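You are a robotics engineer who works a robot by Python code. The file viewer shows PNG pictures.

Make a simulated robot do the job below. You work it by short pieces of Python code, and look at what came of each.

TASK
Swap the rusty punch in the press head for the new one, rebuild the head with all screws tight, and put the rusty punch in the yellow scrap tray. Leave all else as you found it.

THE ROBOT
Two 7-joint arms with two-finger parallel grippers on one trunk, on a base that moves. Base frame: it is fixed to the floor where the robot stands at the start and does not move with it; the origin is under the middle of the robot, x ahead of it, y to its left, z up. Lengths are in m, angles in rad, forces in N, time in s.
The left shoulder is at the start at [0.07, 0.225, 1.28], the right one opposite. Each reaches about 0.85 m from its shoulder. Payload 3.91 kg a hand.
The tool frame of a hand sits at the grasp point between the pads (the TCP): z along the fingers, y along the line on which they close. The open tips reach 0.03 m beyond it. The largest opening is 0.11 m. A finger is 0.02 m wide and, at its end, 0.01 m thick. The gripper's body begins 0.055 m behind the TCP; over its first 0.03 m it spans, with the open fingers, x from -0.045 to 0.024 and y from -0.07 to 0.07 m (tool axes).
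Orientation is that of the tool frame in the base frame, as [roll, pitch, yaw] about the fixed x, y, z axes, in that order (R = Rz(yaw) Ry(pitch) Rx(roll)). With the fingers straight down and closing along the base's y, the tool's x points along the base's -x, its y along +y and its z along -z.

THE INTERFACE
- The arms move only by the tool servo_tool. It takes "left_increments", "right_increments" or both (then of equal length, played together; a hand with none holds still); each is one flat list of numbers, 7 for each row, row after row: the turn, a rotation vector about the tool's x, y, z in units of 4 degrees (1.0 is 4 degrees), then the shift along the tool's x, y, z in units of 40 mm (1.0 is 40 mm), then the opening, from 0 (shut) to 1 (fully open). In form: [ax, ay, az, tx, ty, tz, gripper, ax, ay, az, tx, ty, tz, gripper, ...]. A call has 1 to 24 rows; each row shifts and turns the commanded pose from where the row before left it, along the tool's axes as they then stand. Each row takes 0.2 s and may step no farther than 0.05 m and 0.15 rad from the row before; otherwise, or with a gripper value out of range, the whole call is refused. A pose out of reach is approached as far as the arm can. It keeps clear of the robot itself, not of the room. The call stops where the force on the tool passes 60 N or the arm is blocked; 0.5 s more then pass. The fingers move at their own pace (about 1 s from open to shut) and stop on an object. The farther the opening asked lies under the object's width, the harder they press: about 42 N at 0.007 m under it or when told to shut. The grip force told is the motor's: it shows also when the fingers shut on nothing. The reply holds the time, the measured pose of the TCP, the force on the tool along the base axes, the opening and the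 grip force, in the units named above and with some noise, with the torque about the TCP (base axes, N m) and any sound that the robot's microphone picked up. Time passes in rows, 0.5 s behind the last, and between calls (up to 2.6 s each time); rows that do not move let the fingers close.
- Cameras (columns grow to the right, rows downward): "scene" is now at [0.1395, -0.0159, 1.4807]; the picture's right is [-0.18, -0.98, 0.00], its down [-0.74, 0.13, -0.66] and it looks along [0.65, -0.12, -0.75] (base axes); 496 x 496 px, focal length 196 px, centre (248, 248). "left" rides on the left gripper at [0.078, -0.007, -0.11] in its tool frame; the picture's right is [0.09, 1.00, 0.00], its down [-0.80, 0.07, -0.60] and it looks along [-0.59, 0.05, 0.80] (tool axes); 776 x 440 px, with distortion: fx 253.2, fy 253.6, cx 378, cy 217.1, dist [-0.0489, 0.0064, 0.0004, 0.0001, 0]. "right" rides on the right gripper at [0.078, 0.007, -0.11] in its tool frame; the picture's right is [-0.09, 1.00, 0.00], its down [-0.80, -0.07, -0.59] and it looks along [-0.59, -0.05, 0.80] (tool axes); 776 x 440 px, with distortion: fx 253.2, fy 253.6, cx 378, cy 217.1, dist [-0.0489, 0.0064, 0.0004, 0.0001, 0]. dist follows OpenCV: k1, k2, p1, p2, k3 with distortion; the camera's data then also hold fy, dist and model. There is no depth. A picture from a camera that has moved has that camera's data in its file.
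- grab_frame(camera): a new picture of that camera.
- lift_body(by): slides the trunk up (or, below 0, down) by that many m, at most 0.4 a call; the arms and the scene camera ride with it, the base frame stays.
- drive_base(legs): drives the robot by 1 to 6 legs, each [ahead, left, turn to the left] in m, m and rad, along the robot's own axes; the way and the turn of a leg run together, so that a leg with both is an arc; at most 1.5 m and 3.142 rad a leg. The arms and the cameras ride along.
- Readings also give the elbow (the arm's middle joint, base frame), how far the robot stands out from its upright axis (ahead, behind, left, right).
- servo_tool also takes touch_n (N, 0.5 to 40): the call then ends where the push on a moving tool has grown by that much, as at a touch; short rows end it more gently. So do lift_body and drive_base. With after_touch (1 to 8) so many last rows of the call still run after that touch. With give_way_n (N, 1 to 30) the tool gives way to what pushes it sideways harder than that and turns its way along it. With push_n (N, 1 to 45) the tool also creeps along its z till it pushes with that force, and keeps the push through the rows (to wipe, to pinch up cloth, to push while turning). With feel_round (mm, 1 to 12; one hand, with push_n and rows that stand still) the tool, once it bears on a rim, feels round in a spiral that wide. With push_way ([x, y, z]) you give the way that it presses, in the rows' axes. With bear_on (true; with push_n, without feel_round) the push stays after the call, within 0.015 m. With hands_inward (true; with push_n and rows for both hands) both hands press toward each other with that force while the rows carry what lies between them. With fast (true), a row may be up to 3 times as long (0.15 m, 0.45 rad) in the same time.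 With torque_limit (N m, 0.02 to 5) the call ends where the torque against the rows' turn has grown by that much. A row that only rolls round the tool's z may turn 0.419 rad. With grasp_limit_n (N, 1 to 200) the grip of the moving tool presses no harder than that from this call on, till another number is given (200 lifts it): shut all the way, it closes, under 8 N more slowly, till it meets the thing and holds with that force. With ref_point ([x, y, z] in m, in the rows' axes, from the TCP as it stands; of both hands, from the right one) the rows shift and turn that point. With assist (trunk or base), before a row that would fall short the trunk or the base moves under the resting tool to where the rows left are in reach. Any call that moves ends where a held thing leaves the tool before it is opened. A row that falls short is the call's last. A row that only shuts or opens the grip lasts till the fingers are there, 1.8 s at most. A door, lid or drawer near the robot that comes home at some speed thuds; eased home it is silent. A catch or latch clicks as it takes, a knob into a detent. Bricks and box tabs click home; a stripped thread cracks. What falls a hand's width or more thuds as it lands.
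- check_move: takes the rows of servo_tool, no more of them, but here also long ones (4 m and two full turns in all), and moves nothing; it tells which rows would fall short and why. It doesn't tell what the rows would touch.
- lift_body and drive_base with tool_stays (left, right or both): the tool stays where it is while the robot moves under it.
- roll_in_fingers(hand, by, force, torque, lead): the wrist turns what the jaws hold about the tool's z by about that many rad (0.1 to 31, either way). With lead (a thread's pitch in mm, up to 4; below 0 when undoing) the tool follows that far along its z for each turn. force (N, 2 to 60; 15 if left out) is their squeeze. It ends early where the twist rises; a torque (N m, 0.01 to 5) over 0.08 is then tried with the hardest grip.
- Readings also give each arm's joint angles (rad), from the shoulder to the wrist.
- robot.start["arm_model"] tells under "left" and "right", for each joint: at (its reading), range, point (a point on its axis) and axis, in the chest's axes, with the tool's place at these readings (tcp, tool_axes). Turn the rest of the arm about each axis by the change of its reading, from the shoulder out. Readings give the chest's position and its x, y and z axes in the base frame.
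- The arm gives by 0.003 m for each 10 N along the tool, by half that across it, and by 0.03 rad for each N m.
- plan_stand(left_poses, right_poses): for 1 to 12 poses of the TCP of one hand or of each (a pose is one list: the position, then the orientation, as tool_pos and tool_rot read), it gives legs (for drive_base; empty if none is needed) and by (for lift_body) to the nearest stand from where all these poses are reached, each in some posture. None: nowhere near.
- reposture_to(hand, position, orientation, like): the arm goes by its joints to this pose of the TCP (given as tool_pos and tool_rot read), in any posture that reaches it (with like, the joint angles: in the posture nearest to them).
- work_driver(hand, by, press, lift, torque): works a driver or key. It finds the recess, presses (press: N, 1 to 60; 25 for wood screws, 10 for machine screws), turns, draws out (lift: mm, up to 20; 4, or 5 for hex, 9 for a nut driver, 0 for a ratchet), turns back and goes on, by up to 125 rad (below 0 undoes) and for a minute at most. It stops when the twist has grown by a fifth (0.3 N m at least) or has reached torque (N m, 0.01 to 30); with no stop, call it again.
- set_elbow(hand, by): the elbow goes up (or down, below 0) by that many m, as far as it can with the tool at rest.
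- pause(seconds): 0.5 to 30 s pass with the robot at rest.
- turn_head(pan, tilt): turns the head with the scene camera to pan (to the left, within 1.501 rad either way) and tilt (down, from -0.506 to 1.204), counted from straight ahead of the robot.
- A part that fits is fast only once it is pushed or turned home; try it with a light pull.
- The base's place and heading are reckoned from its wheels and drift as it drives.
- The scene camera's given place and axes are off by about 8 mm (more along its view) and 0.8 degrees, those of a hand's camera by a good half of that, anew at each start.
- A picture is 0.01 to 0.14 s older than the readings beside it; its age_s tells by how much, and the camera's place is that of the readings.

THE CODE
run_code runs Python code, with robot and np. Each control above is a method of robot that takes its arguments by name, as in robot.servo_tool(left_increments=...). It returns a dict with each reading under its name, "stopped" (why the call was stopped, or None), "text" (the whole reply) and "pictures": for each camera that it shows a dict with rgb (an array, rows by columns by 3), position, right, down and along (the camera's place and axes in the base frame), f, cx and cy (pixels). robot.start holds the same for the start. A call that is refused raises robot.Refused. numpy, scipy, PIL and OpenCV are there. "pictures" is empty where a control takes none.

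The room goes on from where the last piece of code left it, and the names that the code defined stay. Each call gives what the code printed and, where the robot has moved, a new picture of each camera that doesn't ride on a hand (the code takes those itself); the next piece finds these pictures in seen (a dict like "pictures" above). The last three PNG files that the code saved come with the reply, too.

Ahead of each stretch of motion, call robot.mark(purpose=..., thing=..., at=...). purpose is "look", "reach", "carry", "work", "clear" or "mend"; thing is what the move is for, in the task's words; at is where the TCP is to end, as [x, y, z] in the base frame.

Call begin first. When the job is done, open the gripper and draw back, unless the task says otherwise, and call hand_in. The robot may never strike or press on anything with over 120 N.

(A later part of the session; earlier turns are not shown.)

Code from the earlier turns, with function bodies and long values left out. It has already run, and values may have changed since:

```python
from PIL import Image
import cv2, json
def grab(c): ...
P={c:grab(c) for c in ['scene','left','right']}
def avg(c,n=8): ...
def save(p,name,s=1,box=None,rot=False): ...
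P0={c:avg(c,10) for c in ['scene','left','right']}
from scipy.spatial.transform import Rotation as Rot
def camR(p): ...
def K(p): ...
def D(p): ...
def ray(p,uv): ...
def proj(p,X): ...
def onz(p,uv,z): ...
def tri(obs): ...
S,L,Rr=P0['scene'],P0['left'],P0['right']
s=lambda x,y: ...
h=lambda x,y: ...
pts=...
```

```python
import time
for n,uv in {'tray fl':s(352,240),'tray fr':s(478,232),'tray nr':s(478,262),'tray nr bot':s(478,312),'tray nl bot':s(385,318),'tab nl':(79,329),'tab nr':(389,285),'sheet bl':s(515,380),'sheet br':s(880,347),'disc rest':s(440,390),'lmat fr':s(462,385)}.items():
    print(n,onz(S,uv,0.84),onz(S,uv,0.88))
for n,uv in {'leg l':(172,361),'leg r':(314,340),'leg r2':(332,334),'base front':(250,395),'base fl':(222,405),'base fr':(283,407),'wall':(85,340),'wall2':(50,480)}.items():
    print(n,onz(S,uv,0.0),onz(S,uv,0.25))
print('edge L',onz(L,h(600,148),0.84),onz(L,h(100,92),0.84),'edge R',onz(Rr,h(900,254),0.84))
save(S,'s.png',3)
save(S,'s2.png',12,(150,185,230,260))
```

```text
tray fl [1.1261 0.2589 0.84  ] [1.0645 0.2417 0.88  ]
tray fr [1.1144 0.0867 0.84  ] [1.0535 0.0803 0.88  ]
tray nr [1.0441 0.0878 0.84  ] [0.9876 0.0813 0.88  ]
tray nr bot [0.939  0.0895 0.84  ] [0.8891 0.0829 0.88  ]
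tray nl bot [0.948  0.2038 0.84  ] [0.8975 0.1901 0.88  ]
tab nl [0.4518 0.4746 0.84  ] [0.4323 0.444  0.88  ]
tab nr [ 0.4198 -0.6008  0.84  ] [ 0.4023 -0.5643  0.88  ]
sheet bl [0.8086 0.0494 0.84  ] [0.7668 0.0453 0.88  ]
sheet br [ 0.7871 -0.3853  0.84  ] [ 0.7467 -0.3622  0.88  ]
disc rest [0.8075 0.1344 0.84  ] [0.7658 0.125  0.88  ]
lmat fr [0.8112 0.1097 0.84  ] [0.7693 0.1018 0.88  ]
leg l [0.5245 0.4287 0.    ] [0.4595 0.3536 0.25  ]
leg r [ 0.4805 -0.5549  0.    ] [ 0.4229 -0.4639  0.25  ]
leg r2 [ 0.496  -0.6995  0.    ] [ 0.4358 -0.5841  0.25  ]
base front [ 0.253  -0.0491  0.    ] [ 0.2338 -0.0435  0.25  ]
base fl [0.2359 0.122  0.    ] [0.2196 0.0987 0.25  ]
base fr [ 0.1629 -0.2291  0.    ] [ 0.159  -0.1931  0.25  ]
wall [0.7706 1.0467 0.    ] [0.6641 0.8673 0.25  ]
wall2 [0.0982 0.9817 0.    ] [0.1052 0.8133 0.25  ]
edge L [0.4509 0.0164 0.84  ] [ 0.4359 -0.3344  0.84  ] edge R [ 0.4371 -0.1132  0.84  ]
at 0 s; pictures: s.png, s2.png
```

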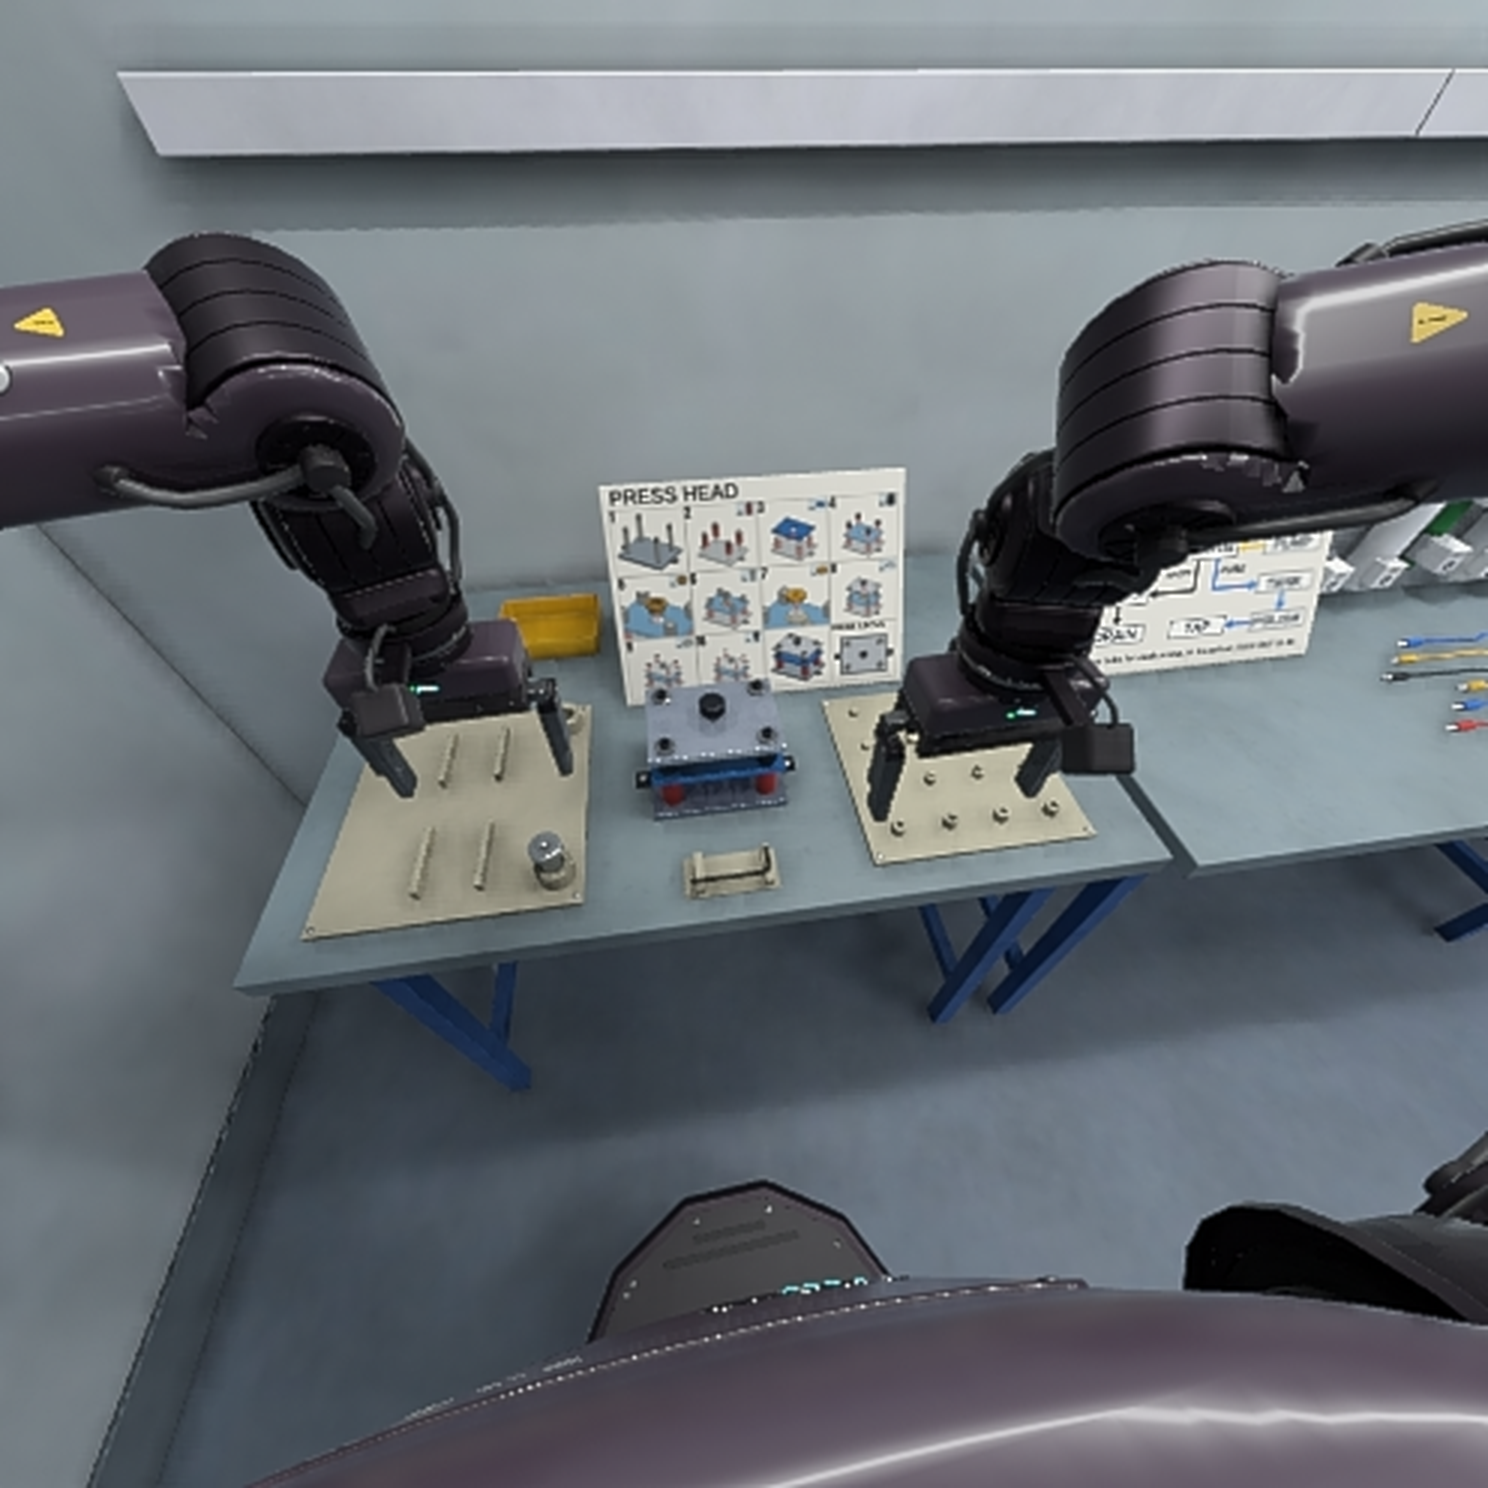

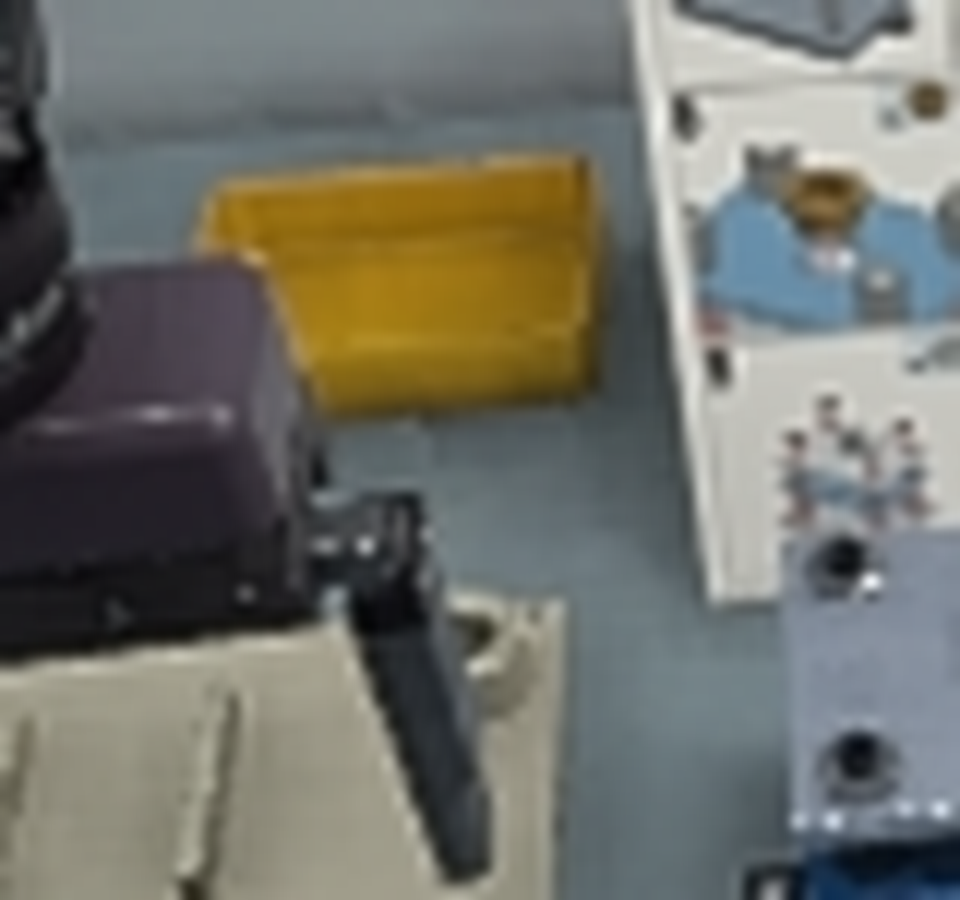

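```python
print('sheet tr',tri([(S,(1280/12+194.5,72/12+149.5)),(L,h(108,806))]))
print('sheet br',tri([(S,(1262/12+194.5,925/12+149.5)),(L,h(261,476))]))
from scipy.optimize import least_squares
AM=robot.start['arm_model']
def rv(v): return Rot.from_rotvec(v).as_matrix()
def fk(hand,q,pts=False):
    m=AM[hand]; R=np.eye(3); t=np.zeros(3); out=[]
    for i in range(7):
        a=np.array(m['axis'][i]);a=a/np.linalg.norm(a);p=np.array(m['point'][i])
        out.append(R@p+t)
        Ri=rv(a*(q[i]-m['at'][i])); ti=p-Ri@p
        t=R@ti+t; R=R@Ri
    T=np.array(m['tool_axes']).T
    u,_,vt=np.linalg.svd(T);T=u@vt
    if pts: return out
    return R@np.array(m['tcp'])+t, R@T
def ik(hand,pos,R,chest,q0=None,w=0.002,yaw=0):
    m=AM[hand]; rg=np.array(m['range']); 
    if q0 is None: q0=np.array(m['at'])
    Rc=rv([0,0,yaw])
    pl=Rc.T@(np.array(pos)-np.array(chest)); Rl=Rc.T@R
    mid=rg.mean(1); hw=(rg[:,1]-rg[:,0])/2
    def f(q):
        p,Rq=fk(hand,q)
        return np.r_[(p-pl)*5,Rot.from_matrix(Rq@Rl.T).as_rotvec(),w*((q-mid)/hw)**3]
    r=least_squares(f,np.clip(q0,rg[:,0]+1e-3,rg[:,1]-1e-3),bounds=(rg[:,0],rg[:,1]))
    e=f(r.x); return r.x,np.linalg.norm(e[:3])/5,np.linalg.norm(e[3:6])
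R0=np.diag([-1.,1,-1])
def Rd(deg): return rv([0,0,np.radians(deg)])@R0   # fingers down, yawed from the start orientation
def rpy(R): return Rot.from_matrix(R).as_euler('xyz')
def ikbest(hand,pos,R,chest,yaw=0):
    best=None
    for q7 in (-2,0,2):
        q0=np.array(AM[hand]['at']);q0[6]=q7
        q,e,er=ik(hand,pos,R,chest,q0,yaw=yaw)
        if best is None or e+er<best[1]+best[2]-1e-4: best=(q,e,er)
    return best
for chest in ([0.22,0,1.28],[0.22,0,1.18]):
  print(chest)
  for hand,n,pos in [('right','key',(0.485,-0.05,0.88)),('right','h1',(0.517,-0.28,0.89)),('right','h4',(0.51,-0.49,0.89)),('right','sNR',(0.61,-0.13,0.98)),('right','sFL',(0.69,-0.01,0.98)),('right','rail',(0.57,0.27,0.9)),('right','cup',(0.78,0.14,0.93)),('left','sFR',(0.685,-0.135,1.04)),('left','sNL',(0.615,-0.01,1.04)),('left','key',(0.485,-0.05,0.88))]:
    q,e,er=ikbest(hand,pos,Rd(0),chest); print(hand,n,np.round(q,2),round(e,4),round(er,3),np.round(fk(hand,q,True)[3]+chest,2))
```

```text
sheet tr (array([ 0.9385, -0.3922,  1.1106]), [array([-0., -0.]), array([ 0., -0.])])
sheet br (array([ 0.7888, -0.3859,  0.8418]), [array([-0.1, -0.9]), array([ 0.4, -1.9])])
[0.22, 0, 1.28]
right key [-1.15  2.57  0.72  2.42 -0.68 -0.17 -3.  ] 0.0752 0.246 [ 0.53 -0.38  1.37]
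right h1 [ 1.21  1.32 -1.7   2.23 -1.24 -0.36  2.43] 0.0 0.0 [ 0.37 -0.51  1.25]
right h4 [ 0.06  1.82 -0.75  1.92 -0.85  0.02  1.82] 0.0 0.0 [ 0.3  -0.52  1.34]
right sNR [-1.15  2.57  0.95  2.08 -1.07  0.13  3.  ] 0.0011 0.006 [ 0.53 -0.37  1.38]
right sFL [-1.15  2.57  0.98  1.97 -0.81  0.15  2.96] 0.0632 0.304 [ 0.53 -0.37  1.38]
right rail [-1.15  2.57  0.97  2.27 -0.42 -0.   -3.  ] 0.2666 0.666 [ 0.53 -0.37  1.38]
right cup [-1.15  2.57  0.91  1.94 -0.47  0.08  2.94] 0.1955 0.591 [ 0.53 -0.37  1.38]
left sFR [ 2.14 -0.37 -2.27  1.27 -0.79  0.76 -2.95] 0.0 0.0 [0.52 0.1  1.42]
left sNL [ 2.21  0.07 -2.16  1.89 -0.87  0.46 -2.93] 0.0 0.0 [0.53 0.23 1.45]
left key [ 1.64 -0.11 -2.11  1.9  -1.03 -0.1  -2.74] 0.0 0.0 [0.58 0.17 1.29]
[0.22, 0, 1.18]
right key [-1.15  2.57  1.04  2.45 -0.96  0.01 -2.93] 0.0295 0.159 [ 0.53 -0.37  1.28]
right h1 [-0.54  2.08  0.26  2.45 -1.03  0.04  2.66] 0.0 0.0 [ 0.38 -0.48  1.3 ]
right h4 [ 0.25  2.06 -0.74  2.07 -0.95  0.22  1.89] 0.0 0.0 [ 0.27 -0.5   1.31]
right sNR [-1.    2.5   1.15  2.12 -1.28  0.35  3.  ] 0.0 0.0 [ 0.5  -0.39  1.31]
right sFL [-1.15  2.57  1.27  1.92 -1.12  0.27  2.97] 0.0432 0.26 [ 0.53 -0.37  1.28]
right rail [-1.15  2.57  1.14  2.25 -0.5   0.06 -3.  ] 0.2197 0.698 [ 0.53 -0.37  1.28]
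right cup [-1.15  2.57  1.09  1.9  -0.62  0.15  2.98] 0.154 0.605 [ 0.53 -0.37  1.28]
left sFR [ 2.41 -0.36 -2.3   1.3  -0.64  1.   -2.85] 0.0 0.0 [0.48 0.1  1.38]
left sNL [ 2.46  0.12 -2.11  1.89 -0.89  0.72 -2.94] 0.0 0.0 [0.48 0.24 1.41]
left key [ 1.99 -0.08 -1.98  2.08 -0.98  0.17 -2.59] 0.0 0.0 [0.56 0.18 1.3 ]
at 0 s; pictures: none, as the robot has not moved
```

```python
QN=np.array([1.5,0.5,-1.6,1.8,-1.0,0.2,0.])
def ikn(hand,pos,R,chest,yaw=0):
    best=None
    for q7 in (0,2,-2):
        q0=QN.copy();q0[6]=q7
        q,e,er=ik(hand,pos,R,chest,q0,yaw=yaw)
        if best is None or e+er<best[1]+best[2]-1e-4: best=(q,e,er)
        if e+er<1e-3: break
    return best
def margin(hand,q):
    rg=np.array(AM[hand]['range']); return np.minimum(q-rg[:,0],rg[:,1]-q).min()
for chest in ([0.2,0,1.28],[0.22,0.03,1.2]):
  print(chest)
  for hand,n,pos in [('right','key',(0.485,-0.05,0.88)),('right','h1',(0.517,-0.28,0.89)),('right','h4',(0.51,-0.49,0.89)),('right','sNR',(0.61,-0.13,0.98)),('right','sFL',(0.69,-0.01,0.98)),('right','rail',(0.57,0.27,0.9)),('right','railhi',(0.57,0.27,1.05)),('right','cup',(0.78,0.14,0.93)),('right','cuphi',(0.78,0.14,1.03)),('right','new',(0.53,0.14,0.93)),('left','sFR',(0.685,-0.135,1.04)),('left','sNL',(0.615,-0.01,1.04)),('left','key',(0.485,-0.05,0.88)),('left','h1',(0.517,-0.28,0.89)),('left','h4',(0.51,-0.49,0.89))]:
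    q,e,er=ikn(hand,pos,Rd(180),chest); print(hand,n,np.round(q,2),round(e,4),round(er,3),'m',round(margin(hand,q),2),np.round(fk(hand,q,True)[3]+chest,2))
```

```text
[0.2, 0, 1.28]
right key [ 1.58  0.3  -2.1   2.1  -1.1  -0.25  0.17] 0.0 0.0 m 0.37 [ 0.56 -0.3   1.27]
right h1 [ 1.32  1.27 -1.79  2.18 -1.22 -0.32 -0.71] 0.0 0.0 m 0.24 [ 0.37 -0.51  1.25]
right h4 [-0.16  1.81 -0.51  1.87 -0.87  0.04 -1.3 ] 0.0 0.0 m 0.6 [ 0.29 -0.52  1.34]
right sNR [ 1.92  0.58 -2.12  2.   -1.14  0.13 -0.21] 0.0 0.0 m 0.33 [ 0.51 -0.37  1.36]
right sFL [ 1.85  0.12 -2.09  1.48 -1.11  0.32 -0.21] 0.0 0.0 m 0.36 [ 0.56 -0.24  1.36]
right rail [ 1.12 -0.4  -1.47  0.96 -1.34 -0.48 -0.33] 0.0279 0.186 m 0.0 [ 0.51 -0.09  1.17]
right railhi [ 1.73 -0.4  -1.64  1.18 -1.33  0.18  0.04] 0.0274 0.178 m 0.0 [ 0.53 -0.09  1.32]
right cup [ 1.6  -0.4  -2.26  0.64 -0.98  0.54 -0.33] 0.0198 0.127 m 0.0 [ 0.54 -0.09  1.28]
right cuphi [ 1.87 -0.4  -2.32  0.77 -0.95  0.77 -0.2 ] 0.0156 0.107 m 0.0 [ 0.53 -0.09  1.35]
right new [ 1.68 -0.28 -1.96  1.52 -1.16  0.13  0.23] 0.0 0.0 m 0.12 [ 0.55 -0.12  1.31]
left sFR [ 1.95 -0.35 -2.11  1.07 -1.13  0.64 -0.11] 0.0 0.0 m 0.05 [0.52 0.11 1.38]
left sNL [ 2.07  0.13 -2.05  1.79 -1.07  0.4   0.07] 0.0 0.0 m 0.4 [0.53 0.25 1.42]
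left key [ 1.56 -0.04 -2.04  1.85 -1.12 -0.13  0.29] 0.0 0.0 m 0.35 [0.56 0.19 1.27]
left h1 [ 1.   -0.4  -1.46  1.06 -1.36 -0.6  -0.27] 0.0293 0.201 m 0.0 [0.49 0.09 1.14]
left h4 [ 0.53 -0.4  -1.34  1.13 -0.49 -0.94 -1.16] 0.1284 0.618 m 0.0 [0.41 0.09 1.05]
[0.22, 0.03, 1.2]
right key [ 1.87  0.39 -2.08  2.37 -1.1  -0.07  0.32] 0.0 0.0 m 0.14 [ 0.56 -0.29  1.28]
right h1 [ 1.49  1.49 -1.69  2.36 -1.44 -0.14 -0.71] 0.0 0.0 m 0.03 [ 0.33 -0.49  1.19]
right h4 [ 0.17  2.04 -0.77  1.96 -0.88  0.23 -1.32] 0.0 0.0 m 0.52 [ 0.28 -0.47  1.33]
right sNR [ 2.2   0.7  -2.14  2.16 -1.2   0.32 -0.2 ] 0.0 0.0 m 0.27 [ 0.48 -0.38  1.33]
right sFL [ 2.1   0.23 -2.11  1.69 -1.1   0.47 -0.14] 0.0 0.0 m 0.36 [ 0.55 -0.25  1.34]
right rail [ 1.45 -0.4  -1.58  1.15 -1.45 -0.11 -0.03] 0.0161 0.106 m 0.0 [ 0.55 -0.06  1.17]
right railhi [ 2.14 -0.4  -1.73  1.28 -1.23  0.59  0.21] 0.0142 0.096 m 0.0 [ 0.51 -0.06  1.34]
right cup [ 1.82 -0.4  -2.3   0.76 -1.07  0.74 -0.29] 0.0035 0.024 m 0.0 [ 0.55 -0.06  1.26]
right cuphi [ 2.13 -0.4  -2.44  0.92 -0.83  1.03 -0.06] 0.0033 0.025 m 0.0 [ 0.52 -0.07  1.33]
right new [ 2.   -0.18 -1.91  1.8  -1.07  0.32  0.42] 0.0 0.0 m 0.22 [ 0.55 -0.12  1.32]
left sFR [ 1.98 -0.4  -1.84  0.9  -1.47  0.56 -0.29] 0.0017 0.011 m 0.0 [0.53 0.12 1.3 ]
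left sNL [ 2.28  0.07 -1.98  1.79 -1.06  0.62  0.16] 0.0 0.0 m 0.4 [0.52 0.26 1.39]
left key [ 1.85 -0.15 -1.95  1.95 -1.08  0.11  0.5 ] 0.0 0.0 m 0.25 [0.57 0.19 1.27]
left h1 [ 1.32 -0.4  -1.55  1.25 -1.33 -0.25  0.01] 0.0428 0.277 m 0.0 [0.55 0.12 1.13]
left h4 [ 0.69 -0.4  -1.38  1.23 -0.65 -0.83 -0.85] 0.1409 0.733 m 0.0 [0.46 0.12 1.  ]
at 0 s; pictures: none, as the robot has not moved
```

```python
s2=lambda x,y:(x/12+195-.5,y/12+215-.5)
for n,uv in {'NL':s2(318,392),'NR':s2(728,348),'FL':s2(305,197),'FR':s2(686,158),'knob':s2(510,230)}.items(): print(n,onz(S,uv,0.955),onz(S,uv,0.98))
def Raz(az,pitch=0):
    # fingers down, camera side toward azimuth az (deg); pitch raises the fingers toward that side
    return rv([0,0,np.radians(az)])@rv([0,-np.radians(pitch),0])@np.diag([1.,-1,-1])
poses=[('right','key',(0.485,-0.04,0.88),Raz(-90)),('right','keyhi',(0.485,-0.04,0.98),Raz(-90)),('right','h1',(0.517,-0.28,0.89),Raz(0)),('right','h1hi',(0.517,-0.28,0.99),Raz(0)),('right','sFL',(0.695,-0.008,0.98),Raz(0)),('right','sFLhi',(0.695,-0.008,1.03),Raz(0)),('right','new',(0.53,0.14,0.93),Raz(30)),('right','newhi',(0.53,0.14,1.03),Raz(30)),
('left','sFR',(0.69,-0.133,1.05),Raz(0)),('left','sNR',(0.613,-0.129,1.05),Raz(0)),('right','cup',(0.785,0.135,0.93),Raz(40,20)),('right','rail',(0.57,0.27,0.9),Raz(70,35)),('left','tray',(0.98,0.16,0.92),Raz(0,45)),
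('right','HO',(0.55,-0.03,1.05),Raz(55,90)),('left','HO',(0.56,-0.02,1.11),Raz(-35))]
print([p[1] for p in poses])
for chest in ([0.16,0,1.22],[0.2,0,1.22],[0.2,0,1.28],[0.2,-0.03,1.25],[0.23,-0.01,1.25],[0.2,0,1.16]):
    o=[]
    for hand,n,pos,R in poses:
        q,e,er=ikn(hand,pos,R,chest)
        o.append(round(margin(hand,q),2) if e+er<2e-3 else -round(e+er,2))
    print(chest,[float(x) for x in o])
```

```text
NL [ 0.6157 -0.0042  0.955 ] [ 0.593  -0.0047  0.98  ]
NR [ 0.6114 -0.128   0.955 ] [ 0.5889 -0.1227  0.98  ]
FL [ 0.7002 -0.0075  0.955 ] [ 0.6736 -0.0079  0.98  ]
FR [ 0.6965 -0.1316  0.955 ] [ 0.67   -0.1261  0.98  ]
knob [ 0.6735 -0.0702  0.955 ] [ 0.6481 -0.0677  0.98  ]
['key', 'keyhi', 'h1', 'h1hi', 'sFL', 'sFLhi', 'new', 'newhi', 'sFR', 'sNR', 'cup', 'rail', 'tray', 'HO', 'HO']
[0.16, 0, 1.22] [0.38, 0.31, 0.17, 0.05, 0.34, 0.34, 0.14, 0.17, -0.03, 0.13, 0.1, 0.26, 0.38, 0.1, 0.38]
[0.2, 0, 1.22] [0.31, 0.19, 0.13, 0.0, 0.36, 0.36, 0.13, 0.18, 0.04, 0.18, 0.25, 0.26, 0.75, 0.0, 0.39]
[0.2, 0, 1.28] [0.36, 0.25, 0.24, 0.06, 0.35, 0.36, 0.12, 0.15, 0.05, 0.17, 0.23, 0.28, 0.67, 0.16, 0.41]
[0.2, -0.03, 1.25] [0.37, 0.29, 0.21, 0.09, 0.35, 0.36, 0.03, 0.07, 0.16, 0.27, 0.11, 0.17, 0.77, 0.1, 0.38]
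[0.23, -0.01, 1.25] [0.32, 0.16, 0.17, 0.0, 0.37, 0.37, 0.08, 0.13, 0.14, 0.22, 0.27, 0.24, 0.85, 0.02, 0.4]
[0.2, 0, 1.16] [0.22, 0.17, 0.03, 0.0, 0.36, 0.35, 0.16, 0.21, 0.02, 0.17, 0.24, 0.24, 0.69, -0.1, 0.35]
at 0 s; pictures: none, as the robot has not moved
```

```python
LOG=[]
def show(r,hands=('left','right')):
    t=r['text']
    extra=[l for l in t.split('\n') if not any(l.startswith(k) for k in ('left_','right_','trunk travel','robot x','stands out','chest ','head pan','time_s'))]
    print('t',r.get('time_s'),'stopped:',r['stopped'],'|',' / '.join(extra))
    for hd in hands:
        print(' ',hd,'p',r[hd+'_tool_pos'],'rpy',r[hd+'_tool_rot'],'F',r[hd+'_force'],'T',r[hd+'_wrist_torque'],'op',r[hd+'_opening'],'g',r[hd+'_gripper_force'],'q',np.round(r[hd+'_joint angles'],2))
    LOG.append(r)
def snap(c,n=6):
    rs=[robot.grab_frame(camera=c) for i in range(n)]
    p=dict(rs[-1]['pictures'][c]); p['rgb']=np.mean([r['pictures'][c]['rgb'].astype(np.float32) for r in rs],0)
    for k in ('position','right','down','along'): p[k]=np.mean([r['pictures'][c][k] for r in rs],0)
    p['cam']=c
    if c!='scene':
        p['tp']=np.mean([r[c+'_tool_pos'] for r in rs],0)
        p['tR']=Rot.from_euler('xyz',[r[c+'_tool_rot'] for r in rs]).mean().as_matrix()
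        p['tps']=np.std([r[c+'_tool_pos'] for r in rs],0)
        p['op']=np.mean([r[c+'_opening'] for r in rs])
        p['q']=np.mean([r[c+'_joint angles'] for r in rs],0)
    p['base']=rs[-1]['robot x, y, heading']
    return p
V={}
V['L0']=snap('left');V['R0']=snap('right');V['S0']=snap('scene')
print(V['L0']['tp'],V['L0']['tps'],V['R0']['tp'],V['R0']['tps'])
robot.mark(purpose='reach',thing='hex key',at=[0.485,-0.04,0.88])
r=robot.drive_base(legs=[[0.2,-0.008,0]]); show(r); print(r['text'])
V['L1']=snap('left');V['R1']=snap('right');V['S1']=snap('scene')
save(V['L1'],'l.png',2,rot=True);save(V['R1'],'r.png',2,rot=True);save(V['S1'],'s.png',3)
```

```text
Traceback (most recent call last):
  File "code8", line 24, in <module>
    V['L0']=snap('left');V['R0']=snap('right');V['S0']=snap('scene')
            ~~~~^^^^^^^^
  File "code8", line 16, in snap
    p['tp']=np.mean([r[c+'_tool_pos'] for r in rs],0)
                     ~^^^^^^^^^^^^^^^
KeyError: 'left_tool_pos'
at 0 s; pictures: none, as the robot has not moved
```

```python
r=robot.grab_frame(camera='left'); print({k:v for k,v in r.items() if k!='pictures'})
for i in range(3): print(robot.grab_frame(camera='left')['pictures']['left']['position'])
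c=robot.check_move(right_increments=[0,0,0,0,0,0,1]); print(c)
print([m for m in dir(robot) if not m.startswith('_')])
```

```text
{'stopped': None, 'text': 'taken', 'taken': ''}
[0.3959 0.1235 1.243 ]
[0.3959 0.1235 1.243 ]
[0.3959 0.1235 1.243 ]
{'stopped': None, 'text': 'every row is in reach', 'every row is in reach': '', 'pictures': {}}
['Refused', 'start']
at 0 s; pictures: scene
```

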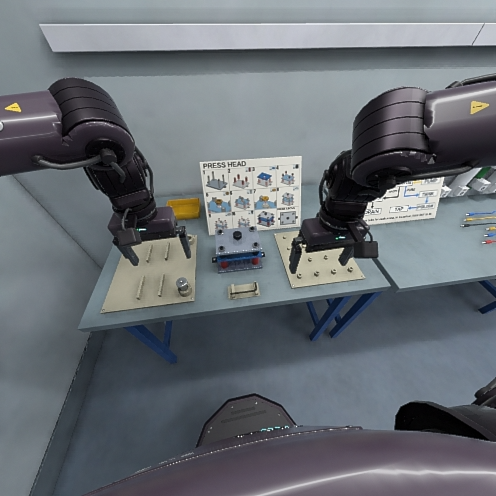

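```python
def Rrpy(a): return Rot.from_euler('xyz',a).as_matrix()
PAIRS={'left':[],'right':[]}
def addpair(r,c,p):
    R=Rrpy(r[c+'_tool_rot']);t=np.array(r[c+'_tool_pos'])
    PAIRS[c].append((R.T@(np.array(p['position'])-t),R.T@camR(p)))
def mount(c):
    return np.mean([a for a,b in PAIRS[c]],0),Rot.from_matrix([b for a,b in PAIRS[c]]).mean().as_matrix()
for c in PAIRS: addpair(robot.start,c,P0[c]); print(mount(c))
def snap(c,n=6):
    rs=[robot.grab_frame(camera=c)['pictures'][c] for i in range(n)]
    p=dict(rs[-1]); p['rgb']=np.mean([r['rgb'].astype(np.float32) for r in rs],0)
    p['cam']=c; p['r']=LOG[-1] if LOG else robot.start
    return p
def toolof(p):
    t,R=mount(p['cam']); Rt=camR(p)@R.T; return np.array(p['position'])-Rt@t,Rt
V={}
V['L0']=snap('left');V['R0']=snap('right');V['S0']=snap('scene')
robot.mark(purpose='reach',thing='hex key',at=[0.485,-0.04,0.88])
r=robot.drive_base(legs=[[0.2,-0.008,0]]); show(r); print(r['text'])
V['L1']=snap('left');V['R1']=snap('right');V['S1']=snap('scene')
addpair(r,'left',V['L1']);addpair(r,'right',V['R1']);print(PAIRS)
save(V['L1'],'l.png',2,rot=True);save(V['R1'],'r.png',2,rot=True);save(V['S1'],'s.png',3)
```

```text
(array([ 0.0781, -0.0058, -0.1103]), array([[ 0.0881, -0.7987, -0.5953],
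       [ 0.9961,  0.071 ,  0.0521],
       [ 0.0007, -0.5976,  0.8018]]))
(array([ 0.0775,  0.0049, -0.1104]), array([[-0.088 , -0.8021, -0.5906],
       [ 0.9961, -0.0714, -0.0515],
       [-0.0008, -0.5928,  0.8053]]))
t 2.5 stopped: None | 
  left p [0.6747, 0.1215, 1.132] rpy [3.14, -0.006, 3.141] F [-0.2, -0.1, 0.2] T [0.0, 0.01, 0.0] op 0.1101 g 0.1 q [ 2.11  0.55 -1.89  1.77 -1.46  0.44  2.74]
  right p [0.584, -0.2291, 1.134] rpy [3.141, 0.0, 3.139] F [0.7, -0.3, -0.7] T [0.02, 0.0, -0.01] op 0.11 g 0.0 q [-0.41  2.38  0.65  2.24 -1.12  0.59  2.82]
time_s: 2.5
left_tool_pos: [0.6747, 0.1215, 1.132]
left_tool_rot: [3.14, -0.006, 3.141]
left_force: [-0.2, -0.1, 0.2]
left_wrist_torque: [0.0, 0.01, 0.0]
left_opening: 0.1101
left_gripper_force: 0.1
left_joint angles: [2.114, 0.553, -1.888, 1.773, -1.463, 0.442, 2.742]
left_elbow: [0.4965, 0.3565, 1.4099]
right_tool_pos: [0.584, -0.2291, 1.134]
right_tool_rot: [3.141, 0.0, 3.139]
right_force: [0.7, -0.3, -0.7]
right_wrist_torque: [0.02, 0.0, -0.01]
right_opening: 0.11
right_gripper_force: 0.0
right_joint angles: [-0.414, 2.384, 0.653, 2.239, -1.115, 0.592, 2.815]
right_elbow: [0.3724, -0.4326, 1.4813]
trunk travel left (down, up): [-0.775, 0.165]
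robot x, y, heading: [0.1986, -0.0097, 0.0]
stands out: [0.523, 0.265, 0.438, 0.501]
chest position: [0.2044, -0.0097, 1.28]
chest axes: [[1.0, -0.0007, -0.0044], [0.0007, 1.0, 0.0005], [0.0044, -0.0005, 1.0]]
head pan, tilt: [-0.18, 0.845]
{'left': [(array([ 0.0781, -0.0058, -0.1103]), array([[ 0.0881, -0.7987, -0.5953],
       [ 0.9961,  0.071 ,  0.0521],
       [ 0.0007, -0.5976,  0.8018]])), (array([ 0.0798, -0.0072, -0.1108]), array([[ 0.0858, -0.799 , -0.5952],
       [ 0.9963,  0.0694,  0.0504],
       [ 0.0011, -0.5973,  0.802 ]]))], 'right': [(array([ 0.0775,  0.0049, -0.1104]), array([[-0.088 , -0.8021, -0.5906],
       [ 0.9961, -0.0714, -0.0515],
       [-0.0008, -0.5928,  0.8053]])), (array([ 0.077 ,  0.0049, -0.1108]), array([[-0.0856, -0.8025, -0.5904],
       [ 0.9963, -0.0692, -0.0504],
       [-0.0004, -0.5926,  0.8055]]))]}
at 3 s; pictures: scene, l.png, r.png, s.png
```

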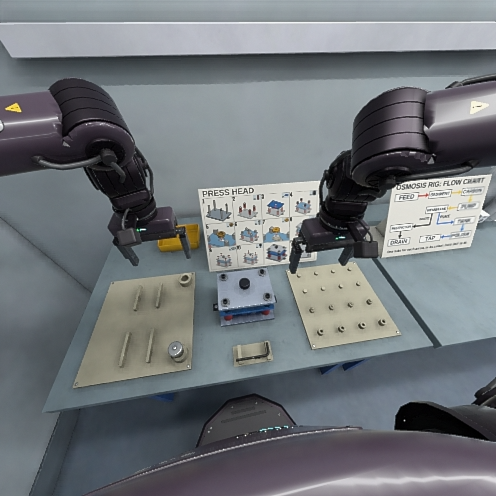

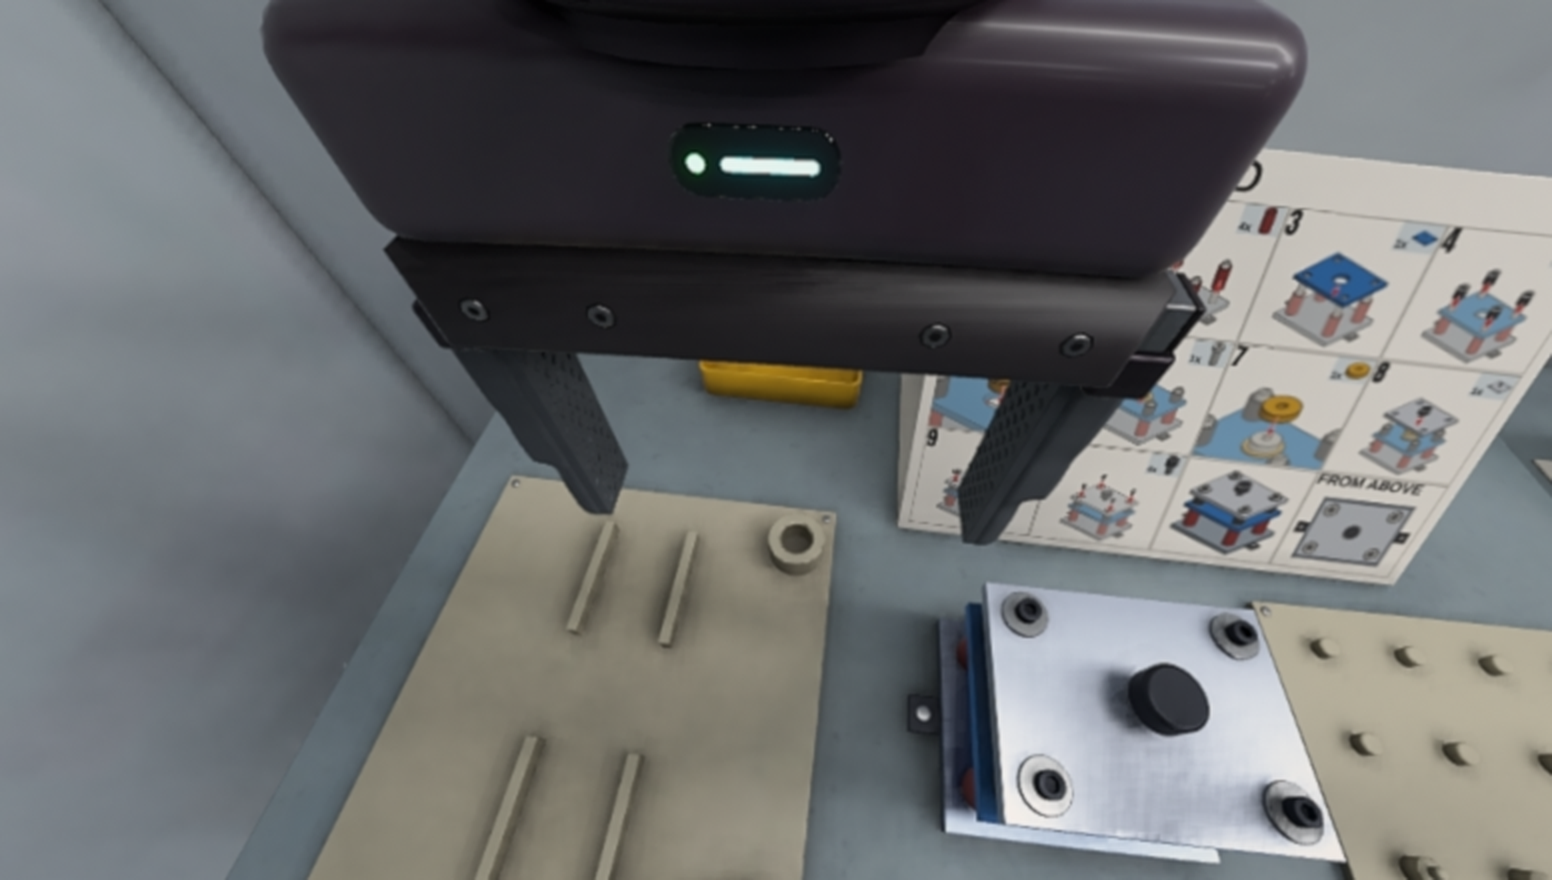

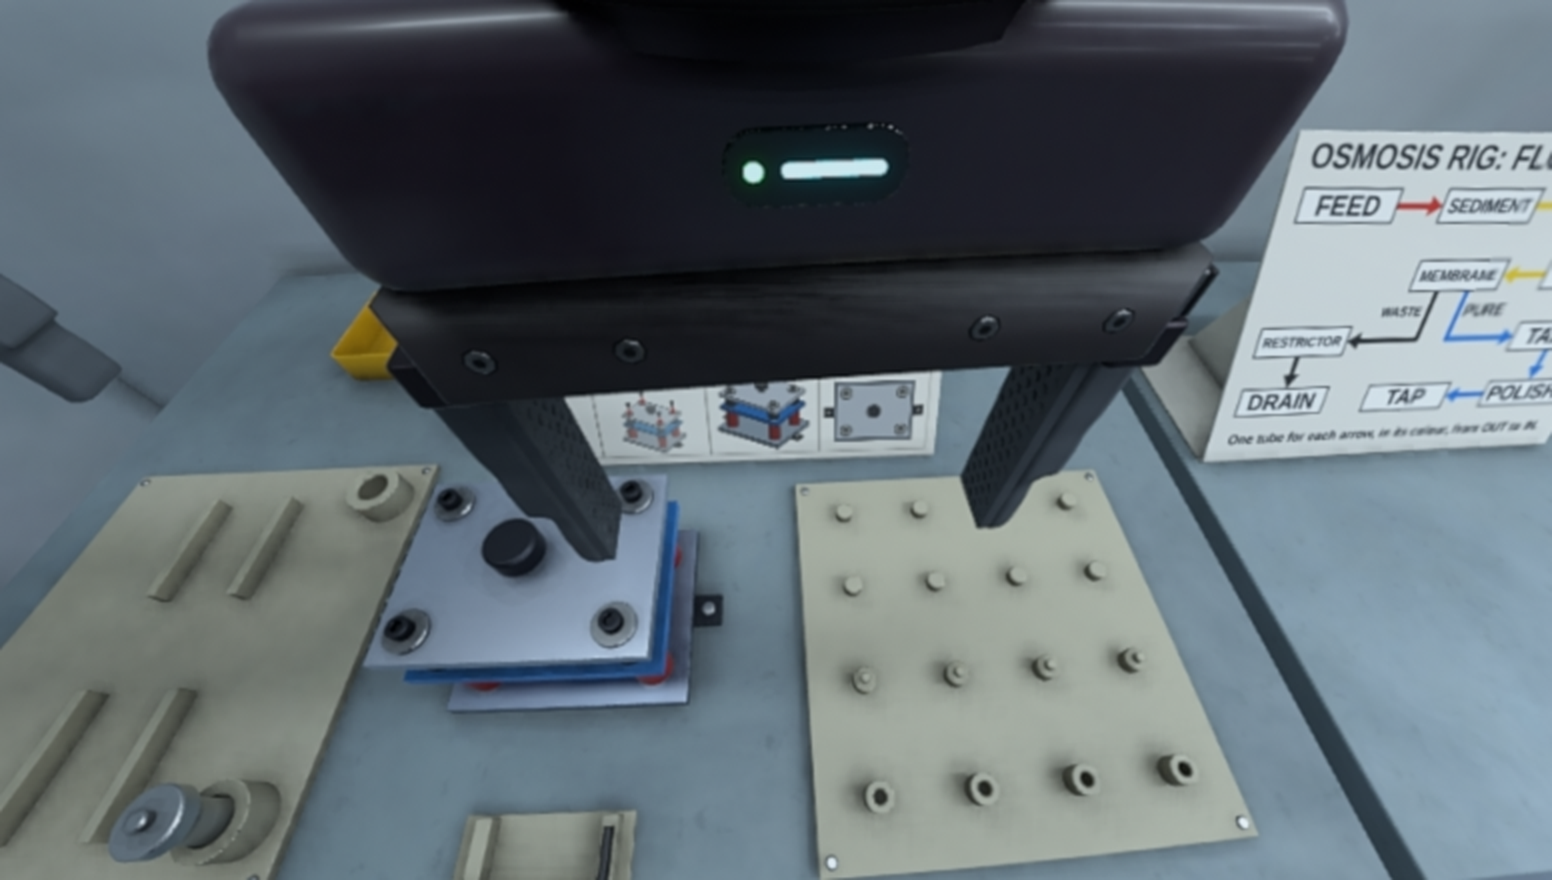

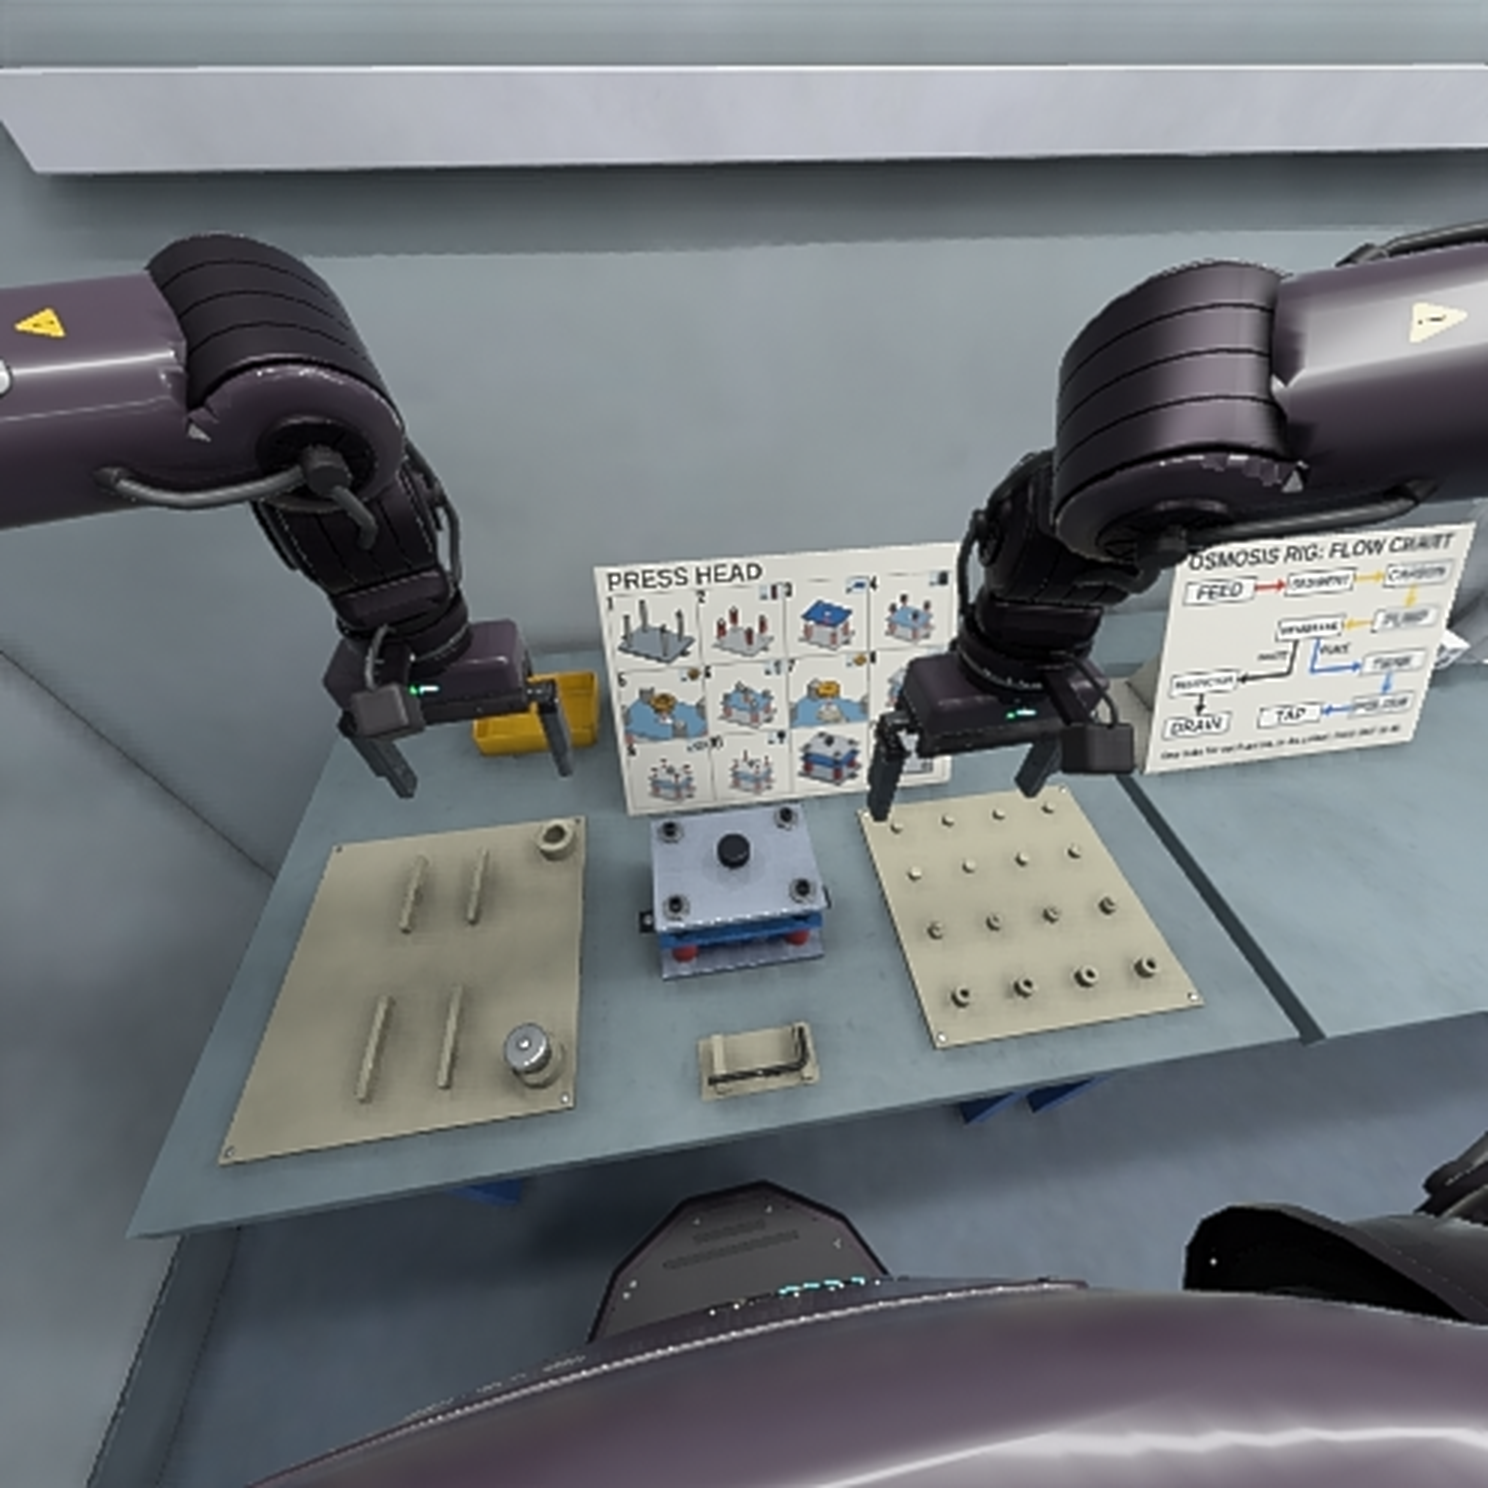

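```python
def crop(p,c,w,h_=None,s=10):
    h_=h_ or w
    M=np.array([[s,0,-(c[0]-w/2)*s],[0,s,-(c[1]-h_/2)*s]],float)
    return cv2.warpAffine(np.asarray(p['rgb'],np.float32),M,(int(w*s),int(h_*s)),flags=cv2.INTER_CUBIC)
def put(a,name): Image.fromarray(np.clip(a,0,255).astype(np.uint8)).save(name)
save(V['L1'],'l.png',7,(100,0,330,160),rot=True)
save(V['L1'],'l2.png',5,(0,140,340,350),rot=True)
save(V['S1'],'s.png',12,(195,180,320,275))
```

```text
at 3 s; pictures: l.png, l2.png, s.png
```

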